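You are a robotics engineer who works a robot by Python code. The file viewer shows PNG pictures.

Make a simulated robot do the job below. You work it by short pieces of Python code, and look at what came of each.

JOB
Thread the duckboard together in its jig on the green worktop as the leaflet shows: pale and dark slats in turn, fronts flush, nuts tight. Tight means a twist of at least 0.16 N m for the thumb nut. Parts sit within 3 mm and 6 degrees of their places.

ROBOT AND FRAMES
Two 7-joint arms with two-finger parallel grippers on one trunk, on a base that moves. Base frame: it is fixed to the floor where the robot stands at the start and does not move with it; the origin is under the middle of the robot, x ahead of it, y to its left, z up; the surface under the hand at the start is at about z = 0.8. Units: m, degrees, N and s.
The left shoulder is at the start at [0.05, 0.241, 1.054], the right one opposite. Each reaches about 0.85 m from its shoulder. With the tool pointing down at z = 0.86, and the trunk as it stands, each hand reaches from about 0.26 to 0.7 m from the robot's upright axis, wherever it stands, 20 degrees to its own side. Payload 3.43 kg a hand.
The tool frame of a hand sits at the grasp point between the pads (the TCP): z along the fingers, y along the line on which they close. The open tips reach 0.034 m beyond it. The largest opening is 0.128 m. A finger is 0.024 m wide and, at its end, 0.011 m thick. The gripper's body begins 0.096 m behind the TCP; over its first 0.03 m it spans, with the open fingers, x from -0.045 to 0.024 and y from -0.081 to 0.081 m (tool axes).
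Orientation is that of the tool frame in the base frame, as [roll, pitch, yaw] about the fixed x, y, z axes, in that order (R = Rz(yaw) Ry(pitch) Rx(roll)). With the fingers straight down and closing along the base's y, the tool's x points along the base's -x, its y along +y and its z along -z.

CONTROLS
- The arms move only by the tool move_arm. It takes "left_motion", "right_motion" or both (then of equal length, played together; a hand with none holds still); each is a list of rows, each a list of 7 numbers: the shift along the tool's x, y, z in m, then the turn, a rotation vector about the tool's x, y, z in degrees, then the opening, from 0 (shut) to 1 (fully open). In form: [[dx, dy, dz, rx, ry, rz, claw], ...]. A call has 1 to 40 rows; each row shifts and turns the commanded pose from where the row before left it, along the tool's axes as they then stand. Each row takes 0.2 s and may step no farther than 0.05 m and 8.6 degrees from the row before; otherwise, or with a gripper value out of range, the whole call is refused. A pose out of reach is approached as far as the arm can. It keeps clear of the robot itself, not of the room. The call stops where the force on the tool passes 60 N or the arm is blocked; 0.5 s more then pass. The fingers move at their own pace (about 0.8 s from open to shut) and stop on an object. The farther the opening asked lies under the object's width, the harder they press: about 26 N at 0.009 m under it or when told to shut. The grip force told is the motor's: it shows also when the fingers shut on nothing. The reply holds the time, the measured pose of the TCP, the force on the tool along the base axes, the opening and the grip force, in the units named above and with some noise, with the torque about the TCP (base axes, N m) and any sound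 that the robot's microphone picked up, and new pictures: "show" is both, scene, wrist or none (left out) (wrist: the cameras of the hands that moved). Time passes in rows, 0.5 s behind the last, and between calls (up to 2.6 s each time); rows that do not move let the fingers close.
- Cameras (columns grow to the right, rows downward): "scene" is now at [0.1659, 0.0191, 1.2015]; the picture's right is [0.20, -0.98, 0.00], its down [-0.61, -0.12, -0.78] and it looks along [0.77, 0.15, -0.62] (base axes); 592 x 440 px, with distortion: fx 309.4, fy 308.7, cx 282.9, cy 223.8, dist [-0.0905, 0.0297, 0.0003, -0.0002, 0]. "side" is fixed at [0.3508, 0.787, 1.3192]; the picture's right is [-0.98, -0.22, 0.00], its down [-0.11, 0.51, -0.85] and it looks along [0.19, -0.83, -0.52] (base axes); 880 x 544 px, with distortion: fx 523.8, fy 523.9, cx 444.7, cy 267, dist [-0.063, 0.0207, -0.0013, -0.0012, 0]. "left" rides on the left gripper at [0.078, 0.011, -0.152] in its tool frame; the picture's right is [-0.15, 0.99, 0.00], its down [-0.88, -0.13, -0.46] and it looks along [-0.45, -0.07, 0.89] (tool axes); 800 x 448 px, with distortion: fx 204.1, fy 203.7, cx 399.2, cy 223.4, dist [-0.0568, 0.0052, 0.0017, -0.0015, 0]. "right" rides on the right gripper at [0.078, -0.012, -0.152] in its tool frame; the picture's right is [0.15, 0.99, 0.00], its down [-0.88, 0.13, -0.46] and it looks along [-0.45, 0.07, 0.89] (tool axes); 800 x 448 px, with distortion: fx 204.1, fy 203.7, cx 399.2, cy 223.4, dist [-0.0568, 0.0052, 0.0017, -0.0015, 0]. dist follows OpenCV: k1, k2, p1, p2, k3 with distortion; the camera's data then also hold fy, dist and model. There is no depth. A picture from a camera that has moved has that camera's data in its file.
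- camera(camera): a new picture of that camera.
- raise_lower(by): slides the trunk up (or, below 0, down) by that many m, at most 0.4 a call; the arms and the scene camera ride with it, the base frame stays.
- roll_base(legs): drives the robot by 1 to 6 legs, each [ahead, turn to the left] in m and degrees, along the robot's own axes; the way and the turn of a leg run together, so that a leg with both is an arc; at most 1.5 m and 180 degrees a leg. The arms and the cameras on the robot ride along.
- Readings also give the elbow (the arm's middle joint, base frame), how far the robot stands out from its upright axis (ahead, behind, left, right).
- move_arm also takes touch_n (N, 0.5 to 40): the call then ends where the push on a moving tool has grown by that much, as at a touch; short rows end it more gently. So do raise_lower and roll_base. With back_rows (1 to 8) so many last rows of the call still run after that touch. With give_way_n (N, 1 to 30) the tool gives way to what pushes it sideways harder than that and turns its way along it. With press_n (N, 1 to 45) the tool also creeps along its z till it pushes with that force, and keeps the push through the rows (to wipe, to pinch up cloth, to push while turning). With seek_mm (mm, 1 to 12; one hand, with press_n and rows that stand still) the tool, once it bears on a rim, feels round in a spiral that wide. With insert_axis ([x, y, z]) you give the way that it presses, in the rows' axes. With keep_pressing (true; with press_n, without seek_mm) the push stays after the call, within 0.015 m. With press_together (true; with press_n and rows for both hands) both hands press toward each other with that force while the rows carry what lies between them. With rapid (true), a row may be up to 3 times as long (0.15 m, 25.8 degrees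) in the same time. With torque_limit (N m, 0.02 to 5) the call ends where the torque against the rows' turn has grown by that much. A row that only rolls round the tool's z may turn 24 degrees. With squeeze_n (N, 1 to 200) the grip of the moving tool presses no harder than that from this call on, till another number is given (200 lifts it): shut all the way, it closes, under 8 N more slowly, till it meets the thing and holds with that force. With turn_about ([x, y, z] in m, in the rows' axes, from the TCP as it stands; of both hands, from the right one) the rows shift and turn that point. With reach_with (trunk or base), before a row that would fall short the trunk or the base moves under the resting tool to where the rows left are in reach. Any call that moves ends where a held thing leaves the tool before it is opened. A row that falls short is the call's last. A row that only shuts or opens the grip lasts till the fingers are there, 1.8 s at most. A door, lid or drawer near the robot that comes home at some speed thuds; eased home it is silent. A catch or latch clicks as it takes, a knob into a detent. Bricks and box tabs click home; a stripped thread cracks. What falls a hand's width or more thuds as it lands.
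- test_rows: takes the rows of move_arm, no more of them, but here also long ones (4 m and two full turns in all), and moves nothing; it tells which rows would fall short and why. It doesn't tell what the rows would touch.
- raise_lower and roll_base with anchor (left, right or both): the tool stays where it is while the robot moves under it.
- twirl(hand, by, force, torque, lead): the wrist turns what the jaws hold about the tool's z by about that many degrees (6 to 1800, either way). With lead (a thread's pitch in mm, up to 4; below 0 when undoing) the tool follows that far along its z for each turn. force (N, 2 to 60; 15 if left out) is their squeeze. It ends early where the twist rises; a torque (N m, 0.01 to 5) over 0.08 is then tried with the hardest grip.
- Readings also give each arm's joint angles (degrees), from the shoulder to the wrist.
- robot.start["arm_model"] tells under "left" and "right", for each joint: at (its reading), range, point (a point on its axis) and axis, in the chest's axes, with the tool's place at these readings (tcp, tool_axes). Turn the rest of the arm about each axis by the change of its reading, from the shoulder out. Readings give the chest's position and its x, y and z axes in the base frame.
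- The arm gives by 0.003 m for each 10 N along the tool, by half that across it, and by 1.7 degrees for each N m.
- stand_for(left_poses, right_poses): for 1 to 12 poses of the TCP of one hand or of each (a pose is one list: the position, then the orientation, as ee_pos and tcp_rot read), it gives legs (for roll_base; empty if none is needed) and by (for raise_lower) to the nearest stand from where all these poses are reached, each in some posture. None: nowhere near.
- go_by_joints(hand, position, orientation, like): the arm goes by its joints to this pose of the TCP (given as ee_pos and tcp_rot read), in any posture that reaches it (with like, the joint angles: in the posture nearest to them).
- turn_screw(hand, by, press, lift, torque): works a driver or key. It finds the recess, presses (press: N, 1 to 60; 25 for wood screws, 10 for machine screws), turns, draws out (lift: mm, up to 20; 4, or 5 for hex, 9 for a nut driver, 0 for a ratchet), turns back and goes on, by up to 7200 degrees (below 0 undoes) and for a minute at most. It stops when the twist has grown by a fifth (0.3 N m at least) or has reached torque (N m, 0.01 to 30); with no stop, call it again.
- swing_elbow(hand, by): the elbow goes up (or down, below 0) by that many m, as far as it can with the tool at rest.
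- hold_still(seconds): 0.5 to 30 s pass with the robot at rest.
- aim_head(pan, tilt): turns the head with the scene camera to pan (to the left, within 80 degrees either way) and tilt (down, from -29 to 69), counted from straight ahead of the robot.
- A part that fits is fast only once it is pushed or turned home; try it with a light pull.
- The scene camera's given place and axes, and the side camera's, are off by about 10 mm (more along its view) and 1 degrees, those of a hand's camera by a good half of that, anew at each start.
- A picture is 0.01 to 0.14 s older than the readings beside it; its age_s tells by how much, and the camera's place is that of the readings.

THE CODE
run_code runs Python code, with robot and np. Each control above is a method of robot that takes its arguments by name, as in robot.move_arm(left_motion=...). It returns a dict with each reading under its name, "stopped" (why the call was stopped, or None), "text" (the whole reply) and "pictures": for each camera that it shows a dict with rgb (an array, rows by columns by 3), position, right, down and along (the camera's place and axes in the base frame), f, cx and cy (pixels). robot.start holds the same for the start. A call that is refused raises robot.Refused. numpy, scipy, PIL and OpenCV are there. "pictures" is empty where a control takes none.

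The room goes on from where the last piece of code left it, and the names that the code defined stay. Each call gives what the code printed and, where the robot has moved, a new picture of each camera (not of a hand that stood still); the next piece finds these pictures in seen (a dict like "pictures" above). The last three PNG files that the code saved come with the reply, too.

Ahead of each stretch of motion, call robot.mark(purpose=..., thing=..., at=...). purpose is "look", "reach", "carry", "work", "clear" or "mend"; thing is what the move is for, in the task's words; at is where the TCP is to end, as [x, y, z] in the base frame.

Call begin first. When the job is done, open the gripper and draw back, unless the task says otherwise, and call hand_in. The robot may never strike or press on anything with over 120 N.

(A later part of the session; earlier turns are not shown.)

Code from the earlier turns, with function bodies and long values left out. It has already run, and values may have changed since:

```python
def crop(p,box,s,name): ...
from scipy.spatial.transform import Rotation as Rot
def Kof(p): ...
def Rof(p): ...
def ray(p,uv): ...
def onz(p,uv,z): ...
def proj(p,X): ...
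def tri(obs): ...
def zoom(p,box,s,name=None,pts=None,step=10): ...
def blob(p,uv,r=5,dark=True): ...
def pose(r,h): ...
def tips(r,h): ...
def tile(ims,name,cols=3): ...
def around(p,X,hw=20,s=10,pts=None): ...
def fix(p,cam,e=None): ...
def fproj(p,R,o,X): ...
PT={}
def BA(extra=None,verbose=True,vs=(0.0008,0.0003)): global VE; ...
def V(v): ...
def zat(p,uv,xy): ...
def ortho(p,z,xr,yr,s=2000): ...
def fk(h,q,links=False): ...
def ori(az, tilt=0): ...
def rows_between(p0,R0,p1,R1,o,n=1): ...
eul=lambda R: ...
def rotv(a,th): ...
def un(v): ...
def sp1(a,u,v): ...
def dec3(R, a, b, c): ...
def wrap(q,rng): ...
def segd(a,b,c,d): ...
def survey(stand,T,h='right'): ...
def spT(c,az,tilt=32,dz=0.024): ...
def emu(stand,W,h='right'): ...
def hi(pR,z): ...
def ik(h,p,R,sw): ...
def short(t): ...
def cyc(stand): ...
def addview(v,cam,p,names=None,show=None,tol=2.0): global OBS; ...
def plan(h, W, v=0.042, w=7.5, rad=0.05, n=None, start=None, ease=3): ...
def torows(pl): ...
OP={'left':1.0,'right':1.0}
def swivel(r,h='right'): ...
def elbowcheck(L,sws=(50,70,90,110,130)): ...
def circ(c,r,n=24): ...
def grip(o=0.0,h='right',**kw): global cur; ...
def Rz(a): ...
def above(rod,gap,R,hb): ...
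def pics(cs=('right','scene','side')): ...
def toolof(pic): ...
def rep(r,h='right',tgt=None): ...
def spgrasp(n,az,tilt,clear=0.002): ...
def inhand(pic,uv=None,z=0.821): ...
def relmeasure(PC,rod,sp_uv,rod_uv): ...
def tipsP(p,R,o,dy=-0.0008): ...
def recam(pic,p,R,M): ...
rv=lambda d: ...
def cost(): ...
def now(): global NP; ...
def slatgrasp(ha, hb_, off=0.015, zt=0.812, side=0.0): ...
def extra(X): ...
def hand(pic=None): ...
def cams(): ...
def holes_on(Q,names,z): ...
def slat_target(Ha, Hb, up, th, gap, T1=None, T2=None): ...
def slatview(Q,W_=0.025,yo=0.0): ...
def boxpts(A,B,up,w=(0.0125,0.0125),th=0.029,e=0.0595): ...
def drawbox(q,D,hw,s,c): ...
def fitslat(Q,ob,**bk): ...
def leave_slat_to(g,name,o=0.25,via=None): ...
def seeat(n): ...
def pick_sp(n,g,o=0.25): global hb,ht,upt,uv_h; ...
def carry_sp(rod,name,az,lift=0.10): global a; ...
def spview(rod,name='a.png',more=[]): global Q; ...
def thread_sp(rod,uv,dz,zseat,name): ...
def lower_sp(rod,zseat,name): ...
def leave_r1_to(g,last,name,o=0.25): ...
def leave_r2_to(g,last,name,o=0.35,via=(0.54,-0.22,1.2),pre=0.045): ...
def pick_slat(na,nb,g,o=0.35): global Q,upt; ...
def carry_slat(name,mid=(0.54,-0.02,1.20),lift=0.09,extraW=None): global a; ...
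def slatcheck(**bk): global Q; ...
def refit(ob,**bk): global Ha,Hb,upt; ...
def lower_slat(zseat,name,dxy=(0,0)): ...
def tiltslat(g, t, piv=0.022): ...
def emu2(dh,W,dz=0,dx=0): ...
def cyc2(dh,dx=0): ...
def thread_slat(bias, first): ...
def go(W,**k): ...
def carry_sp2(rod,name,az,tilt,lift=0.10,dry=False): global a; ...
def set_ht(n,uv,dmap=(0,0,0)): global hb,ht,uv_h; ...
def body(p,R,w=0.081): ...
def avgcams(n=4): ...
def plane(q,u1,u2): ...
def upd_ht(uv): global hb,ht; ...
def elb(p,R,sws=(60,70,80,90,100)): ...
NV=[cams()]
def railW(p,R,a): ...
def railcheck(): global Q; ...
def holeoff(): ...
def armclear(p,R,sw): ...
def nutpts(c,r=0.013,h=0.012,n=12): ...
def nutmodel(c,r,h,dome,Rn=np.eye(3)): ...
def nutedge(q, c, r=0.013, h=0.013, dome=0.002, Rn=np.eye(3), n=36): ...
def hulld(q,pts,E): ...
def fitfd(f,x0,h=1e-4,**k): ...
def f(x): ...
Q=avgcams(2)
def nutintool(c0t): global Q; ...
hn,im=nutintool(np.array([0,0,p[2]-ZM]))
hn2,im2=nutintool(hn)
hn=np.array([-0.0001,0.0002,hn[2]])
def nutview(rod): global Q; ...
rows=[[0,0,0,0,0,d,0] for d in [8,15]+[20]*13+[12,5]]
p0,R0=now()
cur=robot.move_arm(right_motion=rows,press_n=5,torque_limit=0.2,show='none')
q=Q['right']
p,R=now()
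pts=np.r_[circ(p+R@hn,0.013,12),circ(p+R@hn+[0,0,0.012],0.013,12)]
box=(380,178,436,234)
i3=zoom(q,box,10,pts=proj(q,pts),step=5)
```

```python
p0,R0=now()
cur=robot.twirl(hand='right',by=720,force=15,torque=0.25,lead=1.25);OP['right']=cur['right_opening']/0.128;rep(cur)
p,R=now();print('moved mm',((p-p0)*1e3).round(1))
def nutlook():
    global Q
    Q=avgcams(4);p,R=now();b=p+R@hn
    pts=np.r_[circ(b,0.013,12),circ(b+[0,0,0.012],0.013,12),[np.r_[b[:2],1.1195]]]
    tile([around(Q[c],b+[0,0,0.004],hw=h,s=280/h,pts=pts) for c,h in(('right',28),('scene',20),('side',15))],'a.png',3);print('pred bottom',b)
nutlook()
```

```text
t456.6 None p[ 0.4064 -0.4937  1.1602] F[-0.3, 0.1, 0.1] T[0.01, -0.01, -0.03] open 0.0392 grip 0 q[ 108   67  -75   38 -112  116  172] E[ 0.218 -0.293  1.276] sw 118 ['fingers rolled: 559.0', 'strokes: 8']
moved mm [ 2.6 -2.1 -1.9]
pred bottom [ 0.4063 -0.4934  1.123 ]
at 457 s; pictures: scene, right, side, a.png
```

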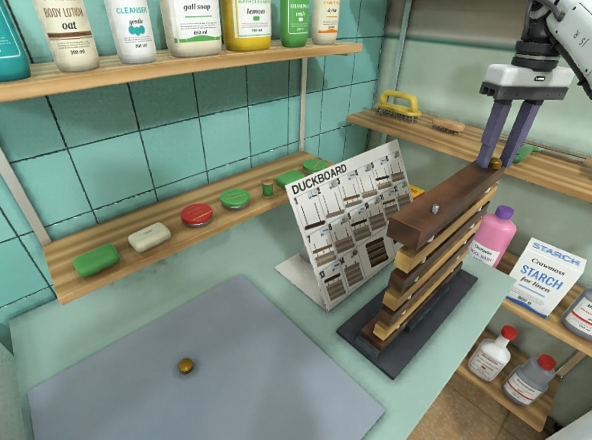

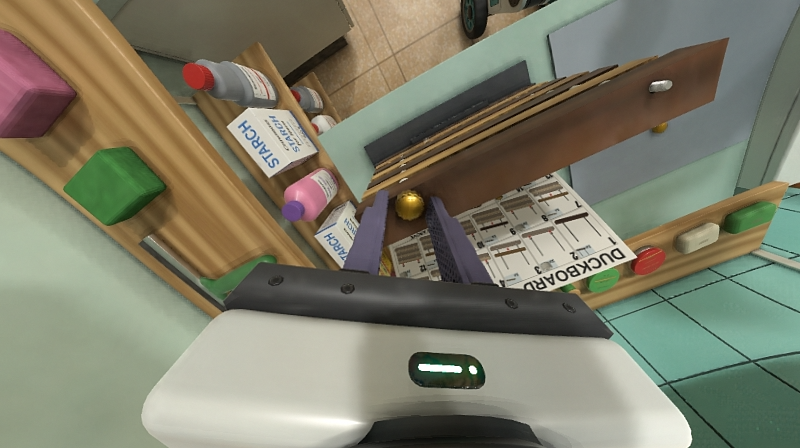

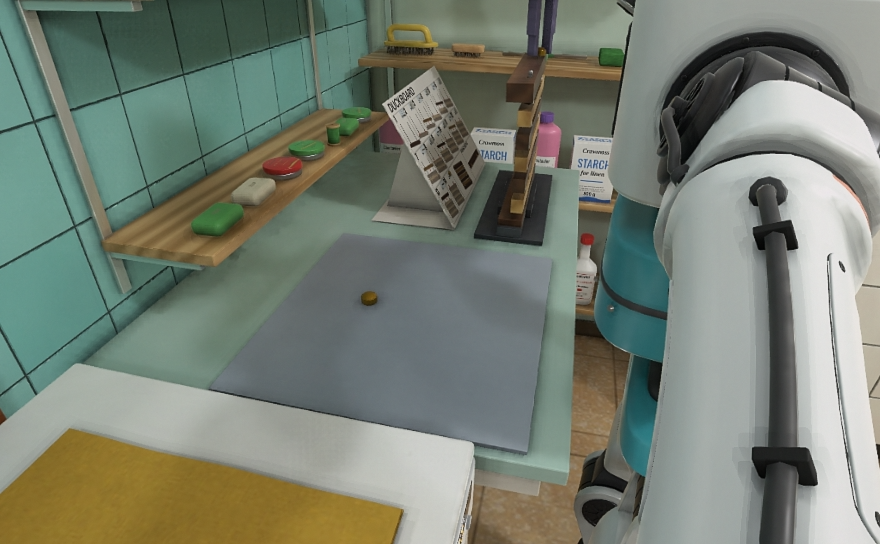

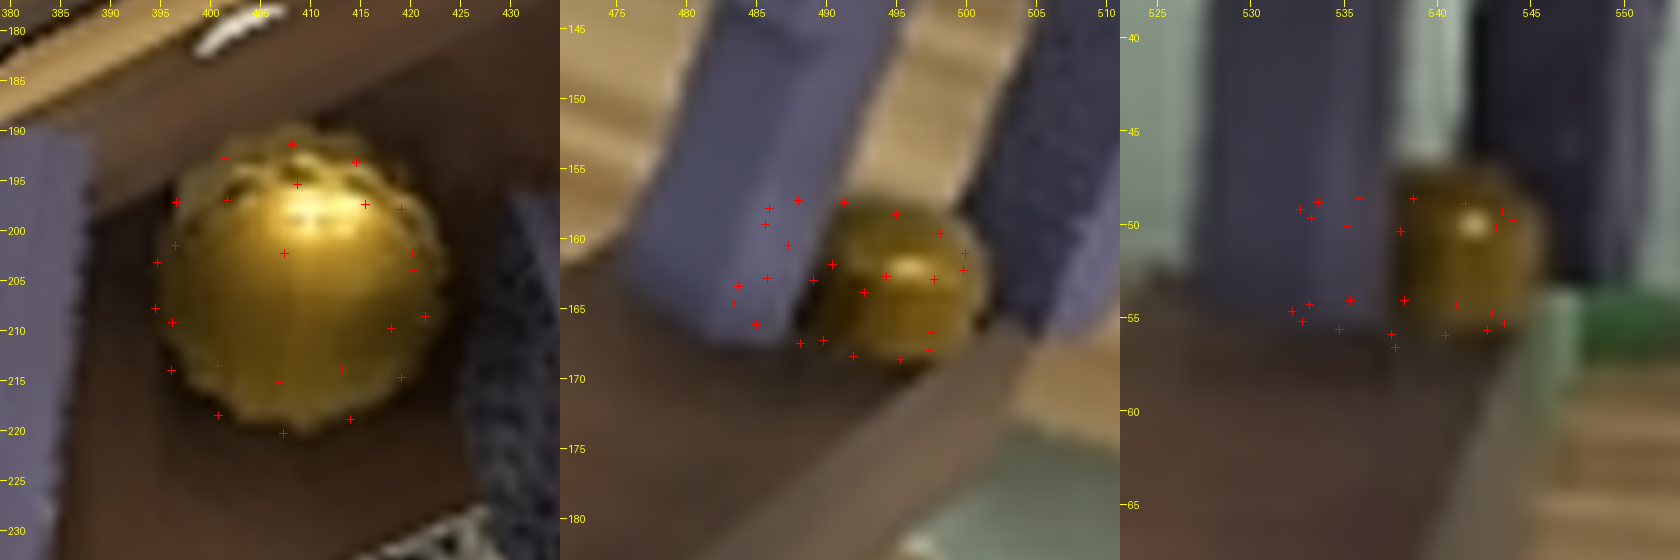

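```python
tile([zoom(NV[2]['side'],(465,40,565,255),4),zoom(Q['side'],(465,40,565,255),4),zoom(np.clip(128+2*(Q['side']['rgb'].astype(int)-NV[2]['side']['rgb']),0,255).astype(np.uint8),(465,40,565,255),4)],'a.png',3)
def azof(R): return np.degrees(np.arctan2(-R[1,0],-R[0,0]))
def spin(ptgt,deg,o,step=22,nshift=None,lead=0,ramp=(8,15)):
    # rows that roll about the vertical by deg (+ = tighten), shift to ptgt and set the tool upright on the way
    p,R=now();n=int(np.ceil((abs(deg)-2*sum(ramp))/step));d=np.r_[ramp,[step]*n,ramp[::-1]];d=d*deg/d.sum();az=azof(R);L=[];N=len(d);cs=np.cumsum(d)
    lean=Rot.from_matrix(R@ori(az).T).as_rotvec()
    for k in range(N):
        f=min(1,(k+1)/(nshift or N));L.append((p+(np.array(ptgt)-p)*f-[0,0,lead*cs[k]/360e3],Rot.from_rotvec(lean*(1-f)).as_matrix()@ori(az-cs[k]),o))
    return torows(((p,R),L))
p,R=now();print(azof(R),np.degrees(Rot.from_matrix(R@ori(azof(R)).T).as_rotvec()))
rows=spin([0.4041,-0.4918,p[2]],-320,0.31,nshift=8)
print(np.round(rows,4));print(robot.test_rows(right_motion=rows)['text'])
```

```text
-35.80000000000002 [ 0.351   0.4866 -0.    ]
[[  0.0004   0.       0.       0.005   -0.0749  -7.7108   0.31  ]
 [  0.0004   0.0001   0.       0.0194  -0.0727 -14.4578   0.31  ]
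 [  0.0003   0.0002   0.       0.0408  -0.0634 -21.2048   0.31  ]
 [  0.0003   0.0003   0.       0.061   -0.0444 -21.2048   0.31  ]
 [  0.0001   0.0003   0.       0.0729  -0.0193 -21.2048   0.31  ]
 [  0.       0.0004   0.       0.075    0.0084 -21.2048   0.31  ]
 [ -0.0001   0.0003   0.       0.0669   0.0349 -21.2048   0.31  ]
 [ -0.0002   0.0003   0.       0.0497   0.0568 -21.2048   0.31  ]
 [  0.       0.       0.       0.       0.     -21.2048   0.31  ]
 [  0.       0.       0.       0.       0.     -21.2048   0.31  ]
 [  0.       0.       0.       0.       0.     -21.2048   0.31  ]
 [  0.       0.       0.       0.       0.     -21.2048   0.31  ]
 [  0.       0.       0.       0.       0.     -21.2048   0.31  ]
 [  0.       0.       0.       0.       0.     -21.2048   0.31  ]
 [  0.       0.       0.       0.       0.     -21.2048   0.31  ]
 [  0.       0.       0.       0.       0.     -14.4578   0.31  ]
 [  0.       0.       0.       0.       0.      -7.7108   0.31  ]]
every row is in reach
at 457 s; pictures: scene, side, a.png
```

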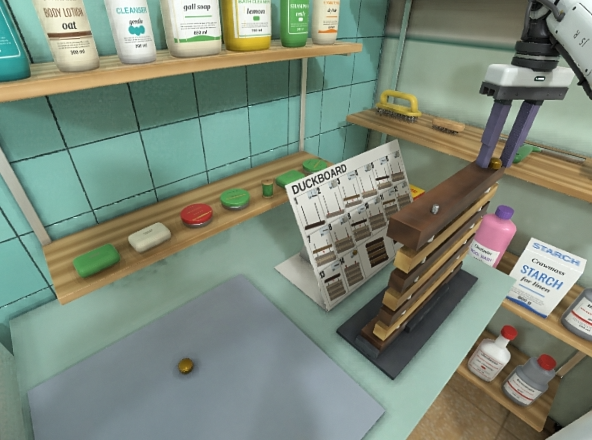

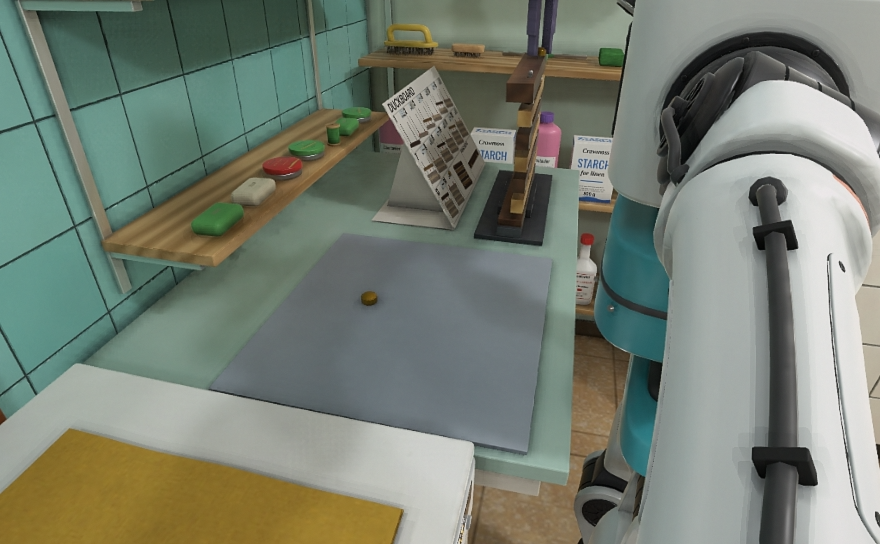

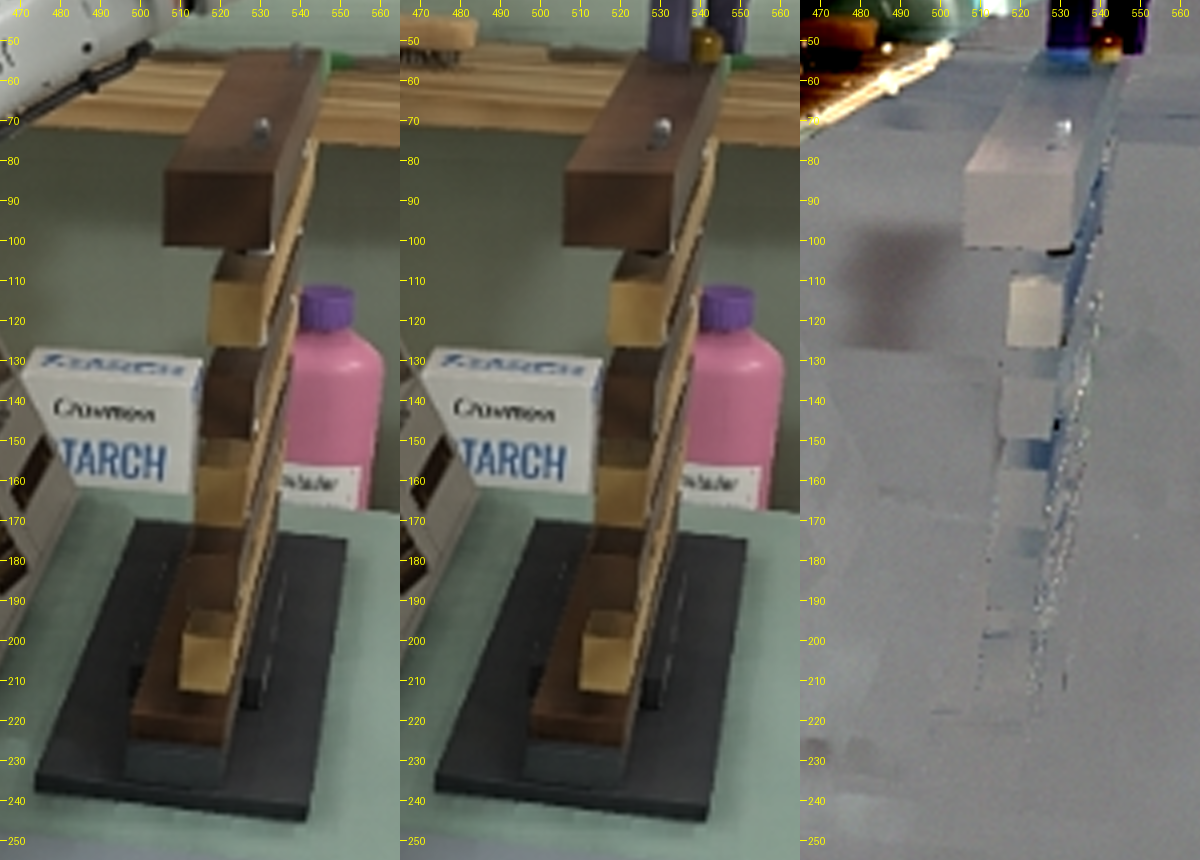

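```python
def spin(ptgt,deg,o,step=23,lead=0,ramp=(7,15)):
    p,R=now();n=int(np.ceil((abs(deg)-2*sum(ramp))/step));d=np.r_[ramp,[step]*n,ramp[::-1]];d=d*deg/d.sum()
    rows=[[0,0,lead*x/360e3,0,0,float(x),o] for x in d]
    if ptgt is not None: rows[0]=torows(((p,R),[(np.array(ptgt),ori(azof(R)-d[0]),o)]))[0]
    return rows
def nutoff():
    global Q
    Q=avgcams(3);q=Q['right'];p,R=now();Rn=R@np.diag([-1,1,-1.])
    c=np.array([0,0,hn[2]]);E=nutedge(q,p+R@c,h=0.012,Rn=Rn)
    s=fitfd(lambda x:hulld(q,nutmodel(p+R@np.r_[x[:2],c[2]],x[2],0.012,0.002,Rn),E),np.r_[c[:2],0.013],loss='soft_l1',f_scale=0.4)
    d=R@np.r_[s.x[:2],0];print('nut in tool mm',(s.x*1e3).round(2),len(E),s.fun.std().round(2),'world',(d*1e3).round(1));return d
p,R=now()
rows=spin([0.4043,-0.4919,p[2]],-318,0.31)
cur=robot.move_arm(right_motion=rows,show='none');OP['right']=0.31;rep(cur)
d=nutoff();nutlook()
```

```text
t460.1 None p[ 0.4034 -0.4914  1.16  ] F[-0.8, 0.2, -0.4] T[0.03, 0.01, 0.02] open 0.0392 grip 0 q[ 116   70  -89   43 -103  113 -142] E[ 0.202 -0.297  1.282] sw 111 
nut in tool mm [-0.64  0.75 12.94] 30 1.22 world [ 0.9 -0.5  0. ]
pred bottom [ 0.4038 -0.4916  1.1228]
at 460 s; pictures: scene, right, side, a.png
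```

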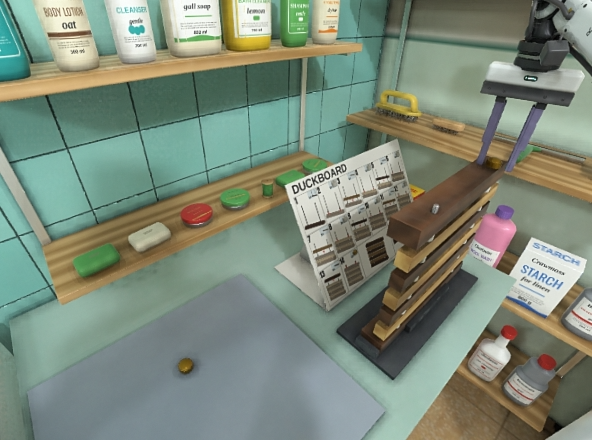

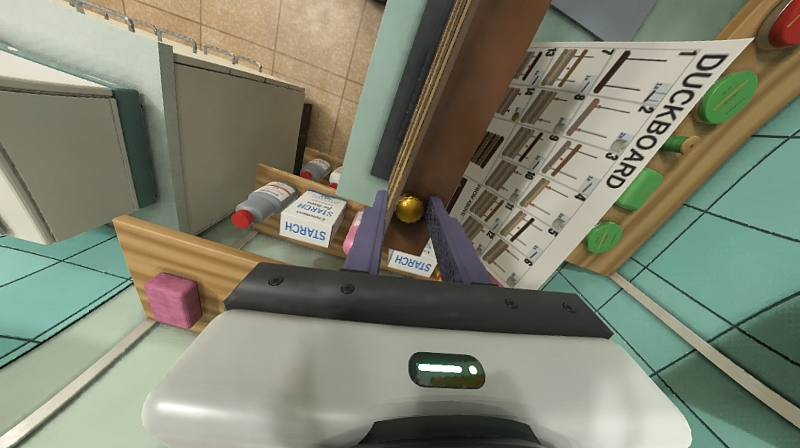

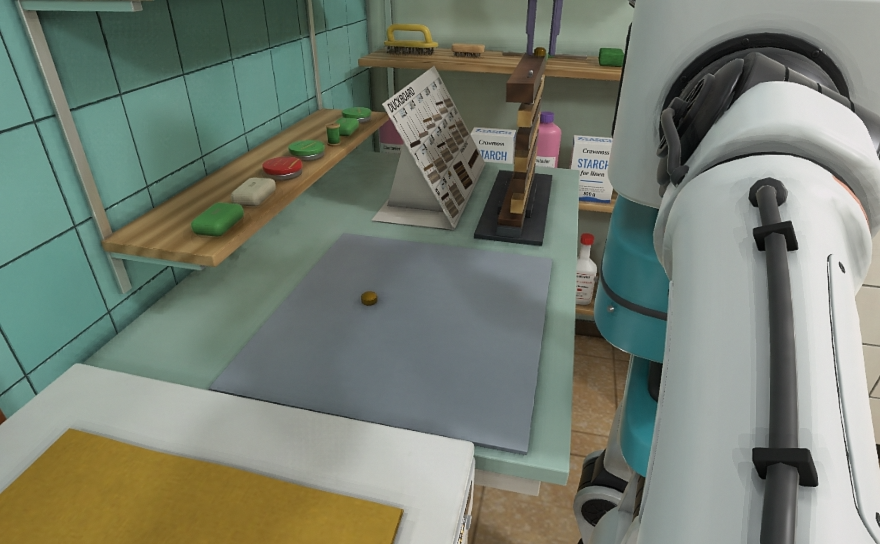

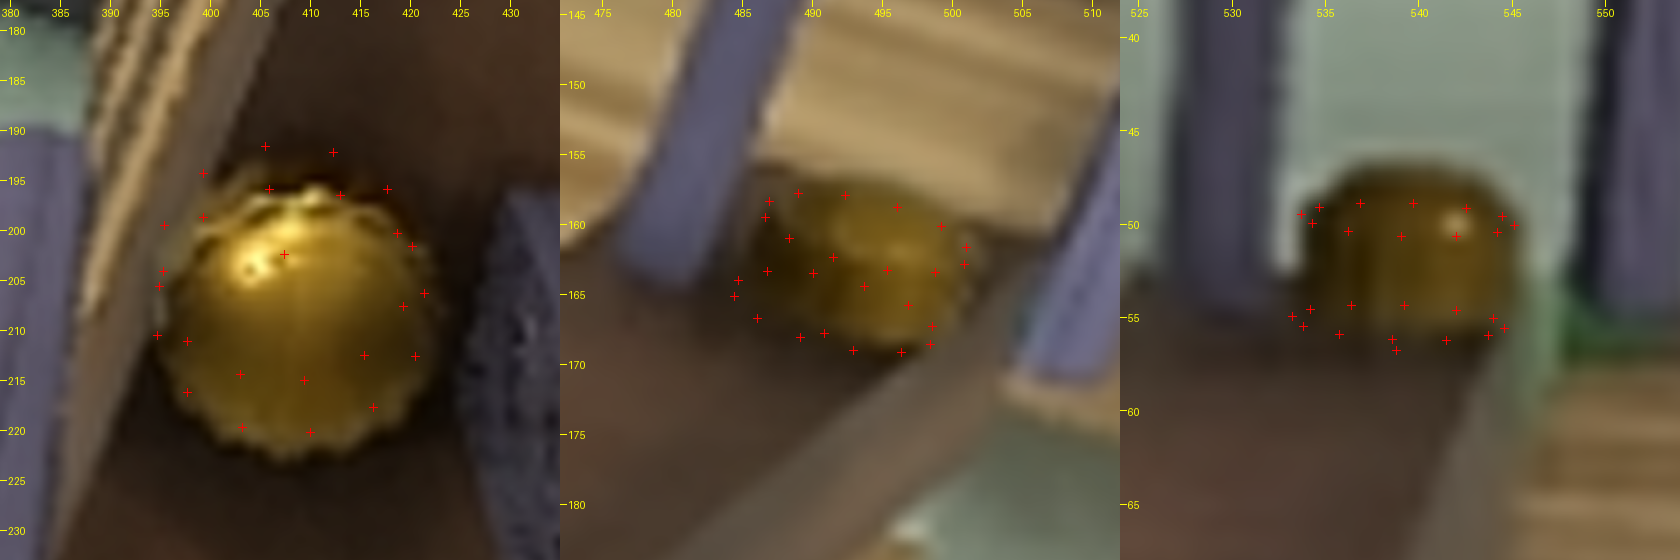

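```python
p,R=now();C2=np.array([0.4042,-0.4930])
r=R.T@np.r_[C2-p[:2],0]
cur=robot.move_arm(right_motion=[[float(r[0]),float(r[1]),0,0,0,0,0.27],[0,0,0,0,0,0,0.0]],squeeze_n=9,show='none');OP['right']=0;rep(cur)
def stroke(deg=295,lim=0.1):
    global cur
    p0,R0=now();q0=cur['right_joint angles'][6]
    rows=spin(None,deg,0.0,step=20,lead=1.25)
    cur=robot.move_arm(right_motion=rows,torque_limit=lim,show='none');rep(cur)
    p,R=now();print('moved mm',((p-p0)*1e3).round(1),'turned',(azof(R0)-azof(R))%360)
stroke()
```

```text
t461.6 None p[ 0.404  -0.4929  1.1602] F[1.1, 1.6, 0.0] T[0.04, 0.01, -0.03] open 0.0263 grip 8 q[ 116   69  -89   41 -103  113 -143] E[ 0.205 -0.296  1.282] sw 111 
t465.4 None p[ 0.4043 -0.492   1.1584] F[1.2, 1.8, -0.6] T[0.11, 0.0, 0.02] open 0.0264 grip 8 q[ 108   69  -75   41 -111  115  152] E[ 0.214 -0.296  1.27 ] sw 121 
moved mm [ 0.3  0.9 -1.8] turned 295.29999999999995
at 465 s; pictures: scene, right, side
```

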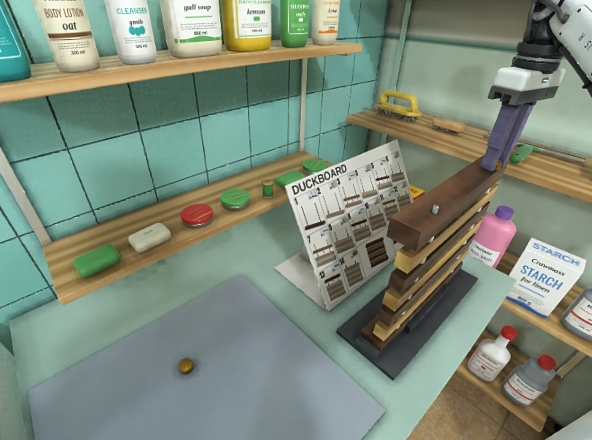

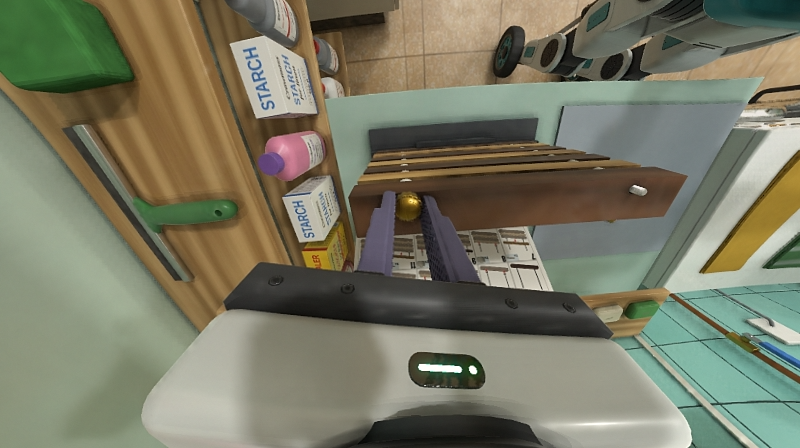

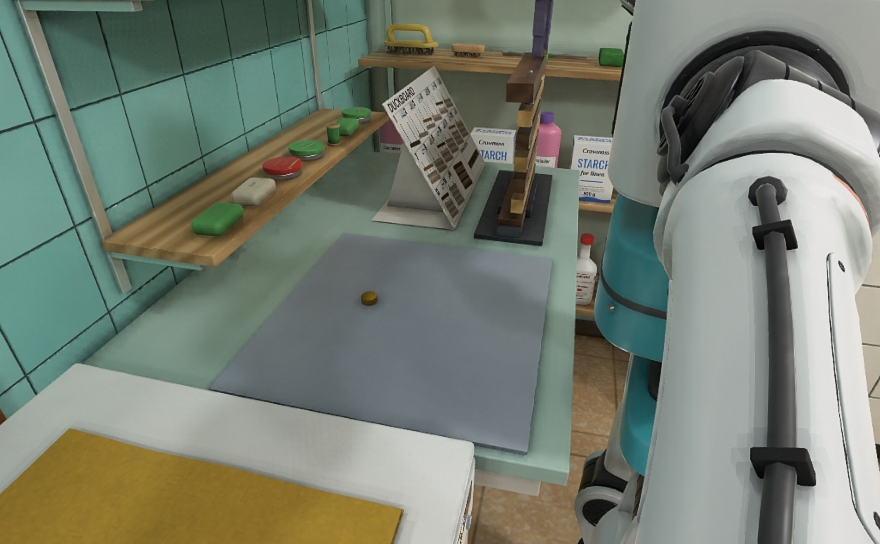

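```python
def back(C,deg=300,z=None):
    global cur
    p,R=now()
    rows=[[0,0,0,0,0,0,0.31]]+spin([C[0],C[1],p[2] if z is None else z],-deg,0.31)
    cur=robot.move_arm(right_motion=rows,show='none');OP['right']=0.31;rep(cur)
back(C2,305)
old=Q;d=nutoff();nutlook()
tile([zoom(old['side'],(525,40,555,65),18),zoom(Q['side'],(525,40,555,65),18)],'b.png',2)
```

```text
t469.6 None p[ 0.4047 -0.4945  1.1596] F[0.0, 0.6, -0.6] T[0.0, -0.01, 0.0] open 0.0393 grip 0 q[ 114   69  -88   41 -104  113 -153] E[ 0.204 -0.296  1.285] sw 109 
nut in tool mm [-0.54  0.92 13.93] 31 1.3 world [ 1.1 -0.2 -0. ]
pred bottom [ 0.4048 -0.4947  1.1224]
at 470 s; pictures: scene, right, side, a.png, b.png
```

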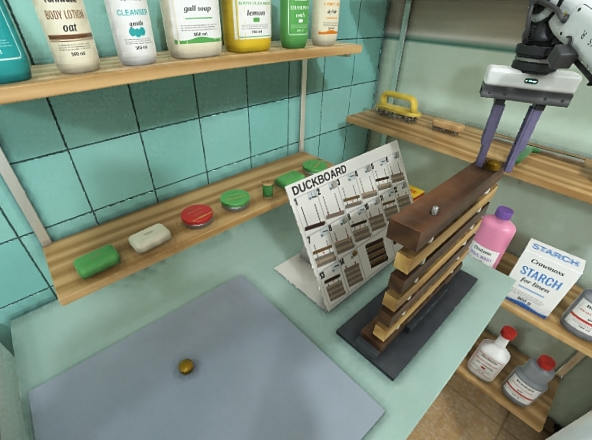

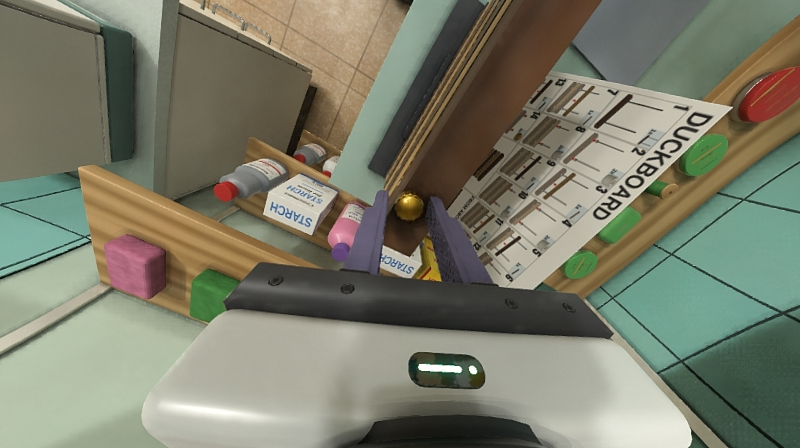

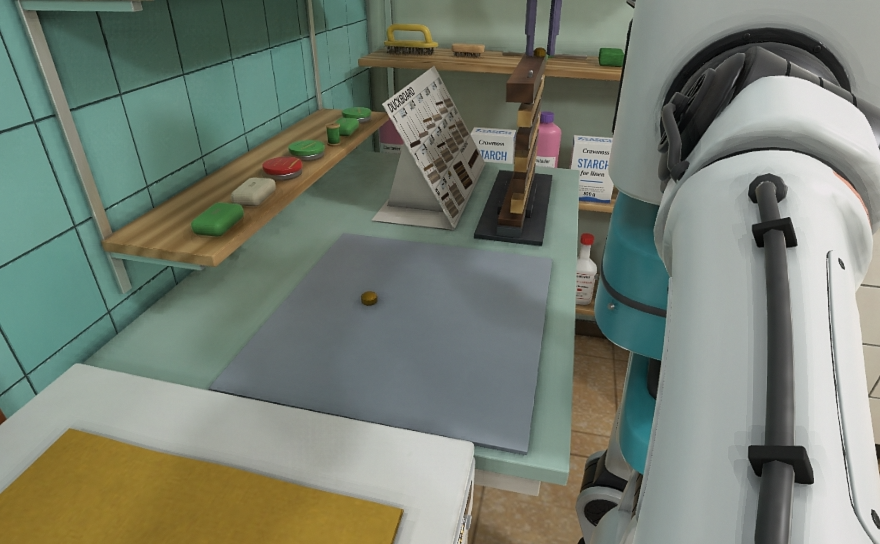

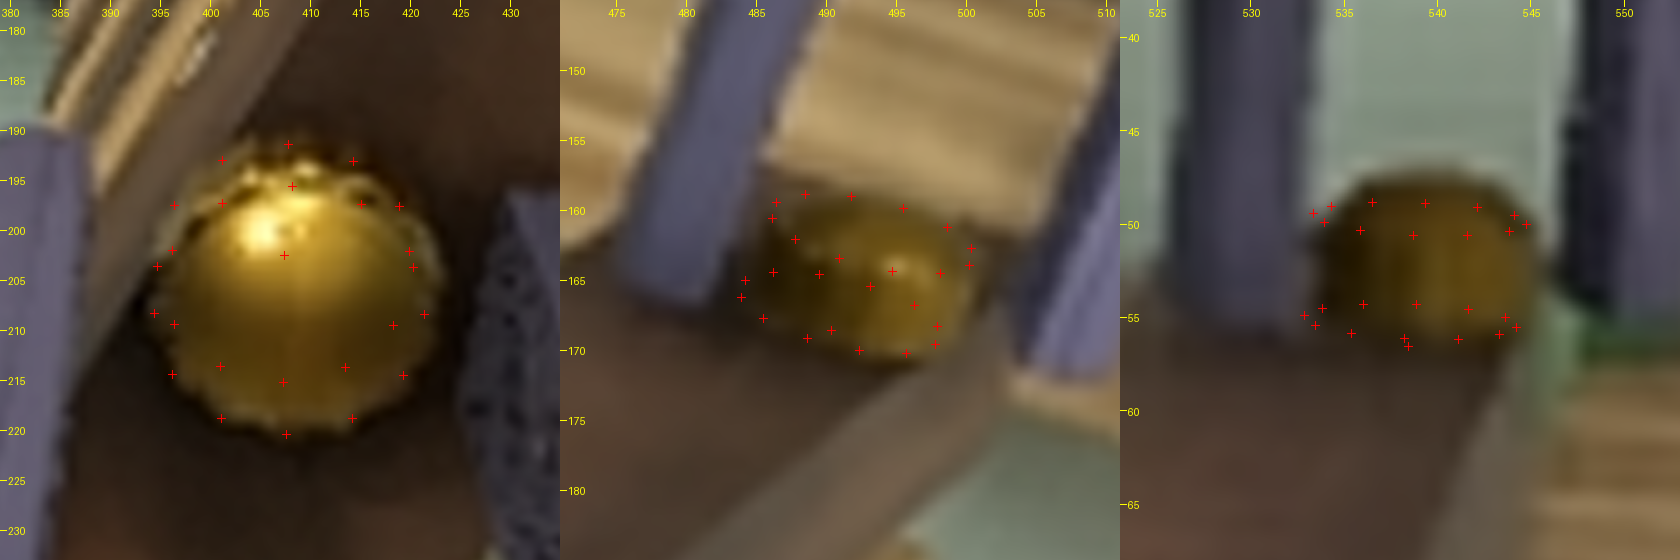

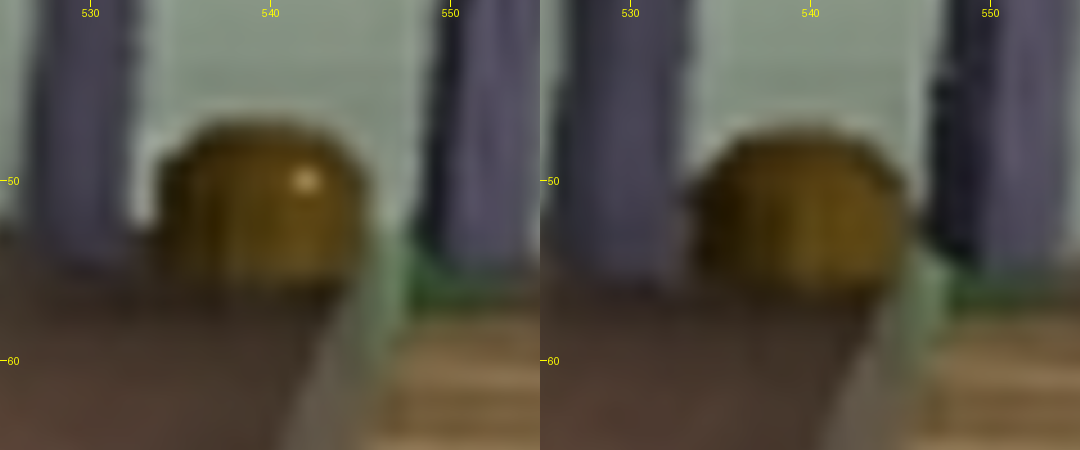

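```python
cur=robot.move_arm(right_motion=[[0,0.0005,0.0005,0,0,0,0.27],[0,0,0,0,0,0,0.0]],squeeze_n=9,show='none');OP['right']=0;rep(cur)
stroke(285)
```

```text
t471.2 None p[ 0.4038 -0.493   1.1587] F[1.0, 2.6, 0.0] T[0.01, 0.02, -0.02] open 0.0266 grip 8 q[ 114   69  -88   41 -104  112 -153] E[ 0.205 -0.295  1.285] sw 110 
t475.4 None p[ 0.4032 -0.4926  1.1572] F[2.1, 3.7, 0.5] T[0.16, -0.1, 0.01] open 0.0254 grip 7 q[ 108   68  -76   41 -110  115  132] E[ 0.211 -0.295  1.273] sw 117 
moved mm [-0.6  0.4 -1.5] turned 285.29999999999995
at 475 s; pictures: scene, right, side
```

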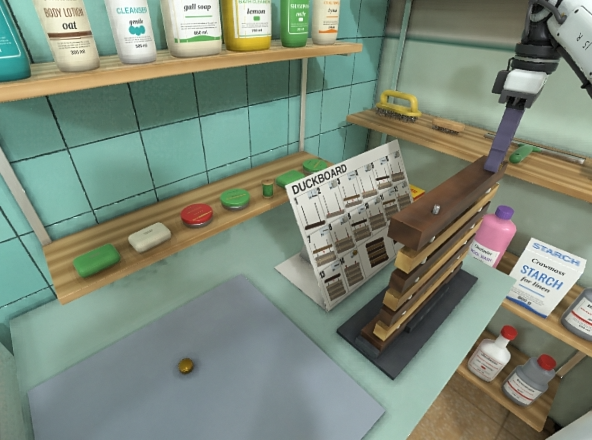

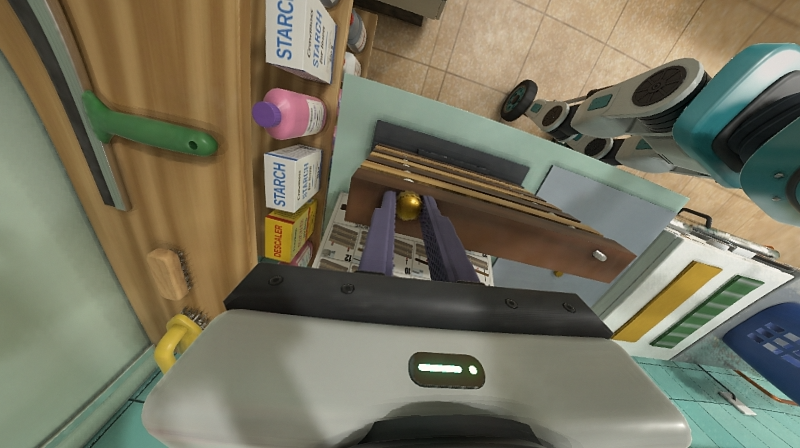

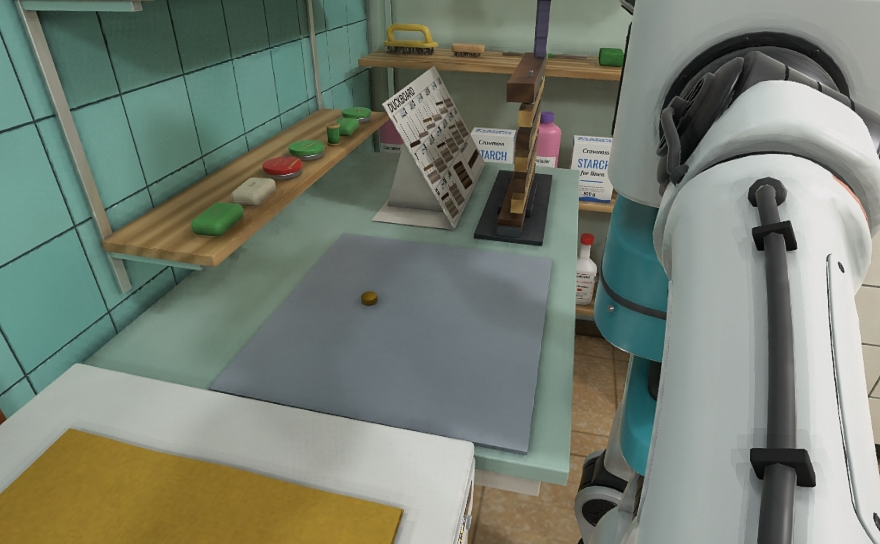

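```python
back(np.array([0.4045,-0.4928]),270,z=1.1570)
old=Q;nutlook()
tile([zoom(old['side'],(500,40,555,110),8),zoom(Q['side'],(500,40,555,110),8)],'b.png',2)
```

```text
t479.2 None p[ 0.4029 -0.4948  1.1574] F[0.3, 0.4, -0.2] T[-0.04, -0.01, 0.02] open 0.0398 grip 0 q[ 113   69  -85   41 -105  113 -138] E[ 0.208 -0.297  1.279] sw 113 
pred bottom [ 0.4033 -0.495   1.1202]
at 479 s; pictures: scene, right, side, a.png, b.png
```

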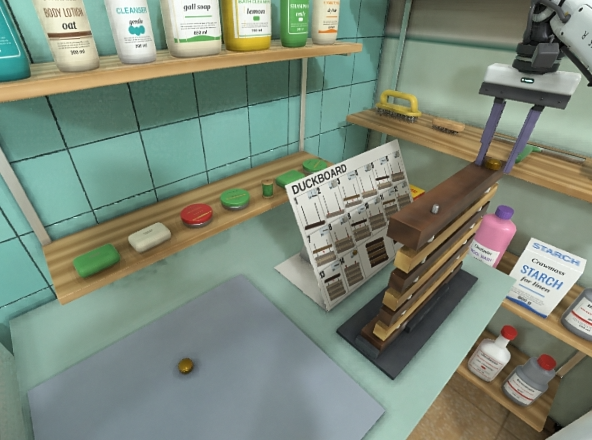

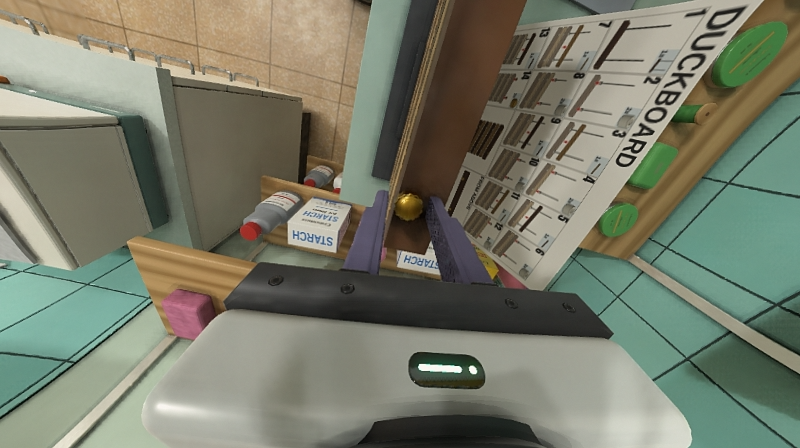

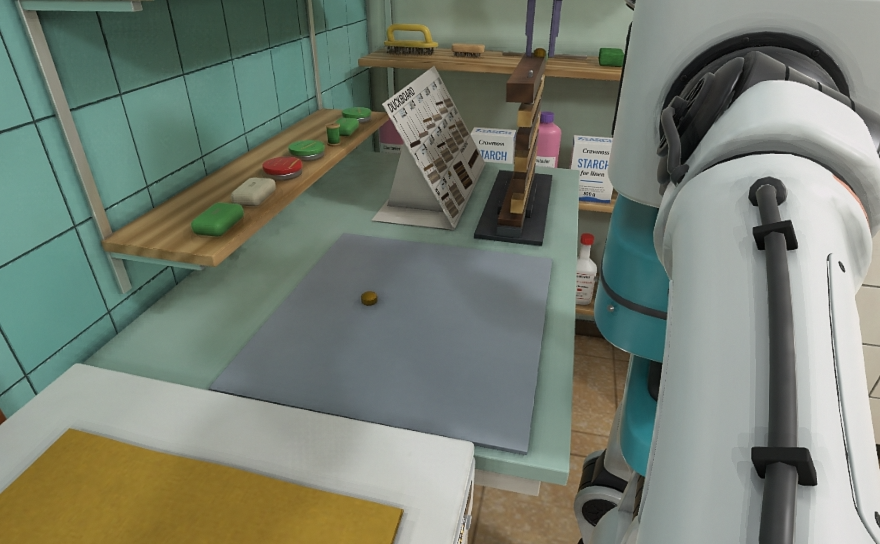

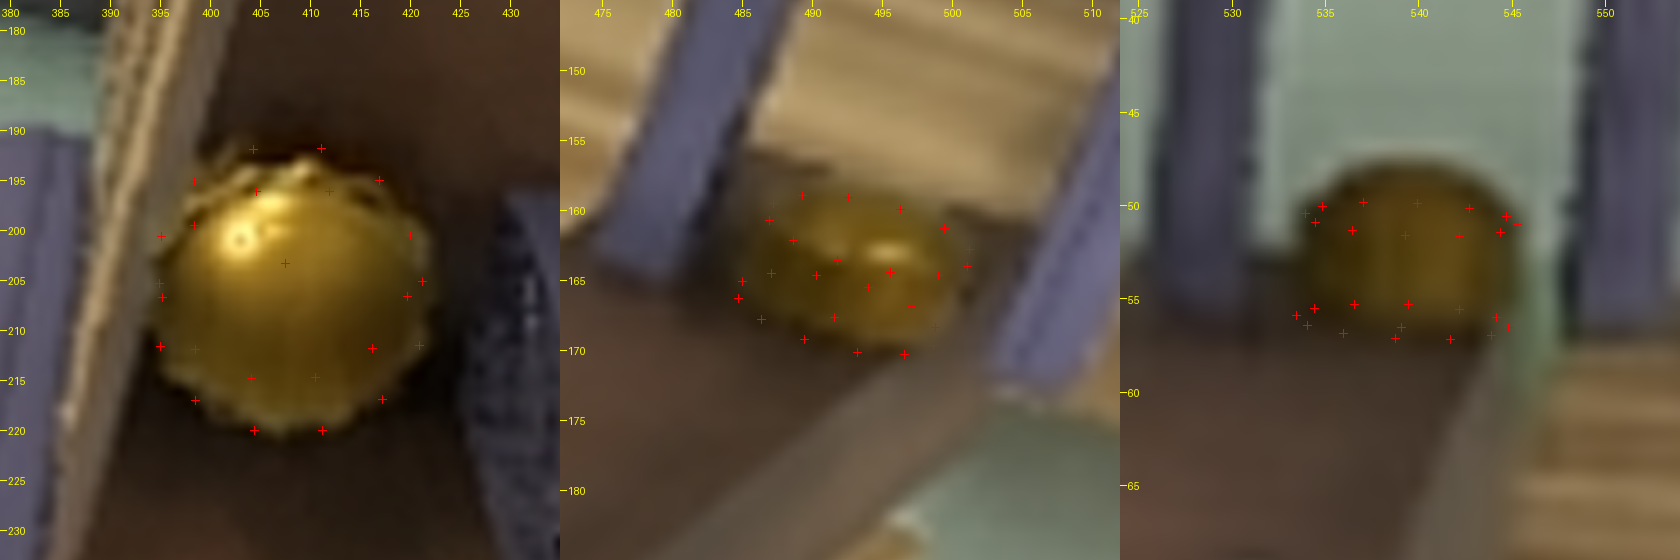

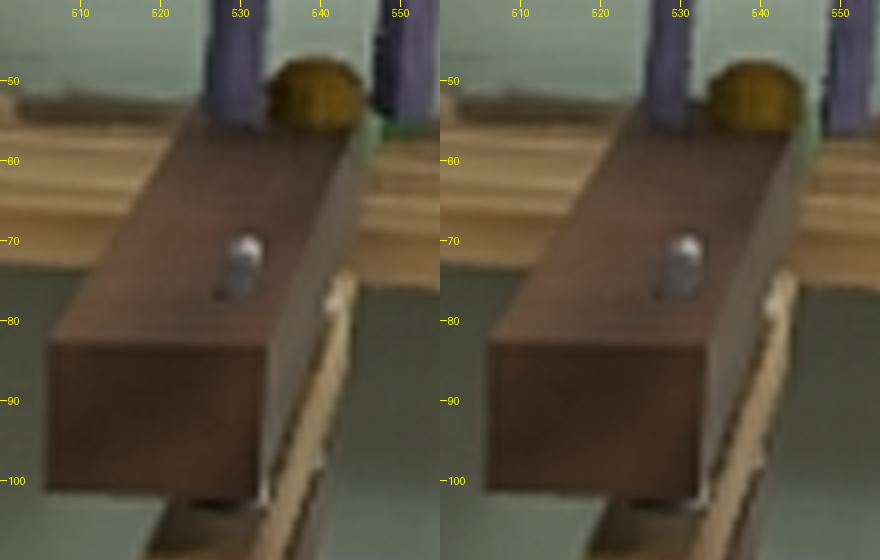

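```python
cur=robot.move_arm(right_motion=[[0,0,0,0,0,0,0.26]],squeeze_n=200,show='none');OP['right']=0.26;rep(cur)
p0,R0=now()
cur=robot.twirl(hand='right',by=720,force=15,torque=0.25,lead=0.9);OP['right']=cur['right_opening']/0.128;rep(cur)
p,R=now();print('moved mm',((p-p0)*1e3).round(1))
old=Q;nutlook()
tile([zoom(old['side'],(500,40,555,110),8),zoom(Q['side'],(500,40,555,110),8)],'b.png',2)
```

```text
t480.0 None p[ 0.4031 -0.4947  1.1575] F[-0.5, -0.6, -0.7] T[0.02, 0.0, 0.01] open 0.0337 grip 0 q[ 113   69  -85   41 -105  113 -138] E[ 0.206 -0.297  1.28 ] sw 112 
t524.5 the arm has no room for the strokes p[ 0.4027 -0.4917  1.1574] F[0.0, -0.6, 0.7] T[0.02, 0.03, -0.01] open 0.0256 grip 16 q[ 108   68  -76   40 -110  115  164] E[ 0.214 -0.296  1.274] sw 118 ['fingers rolled: 295.0', 'strokes: 7', 'stopped: the arm has no room for the strokes']
moved mm [-0.4  3.  -0.1]
pred bottom [ 0.4026 -0.4914  1.1202]
at 525 s; pictures: scene, right, side, a.png, b.png
```

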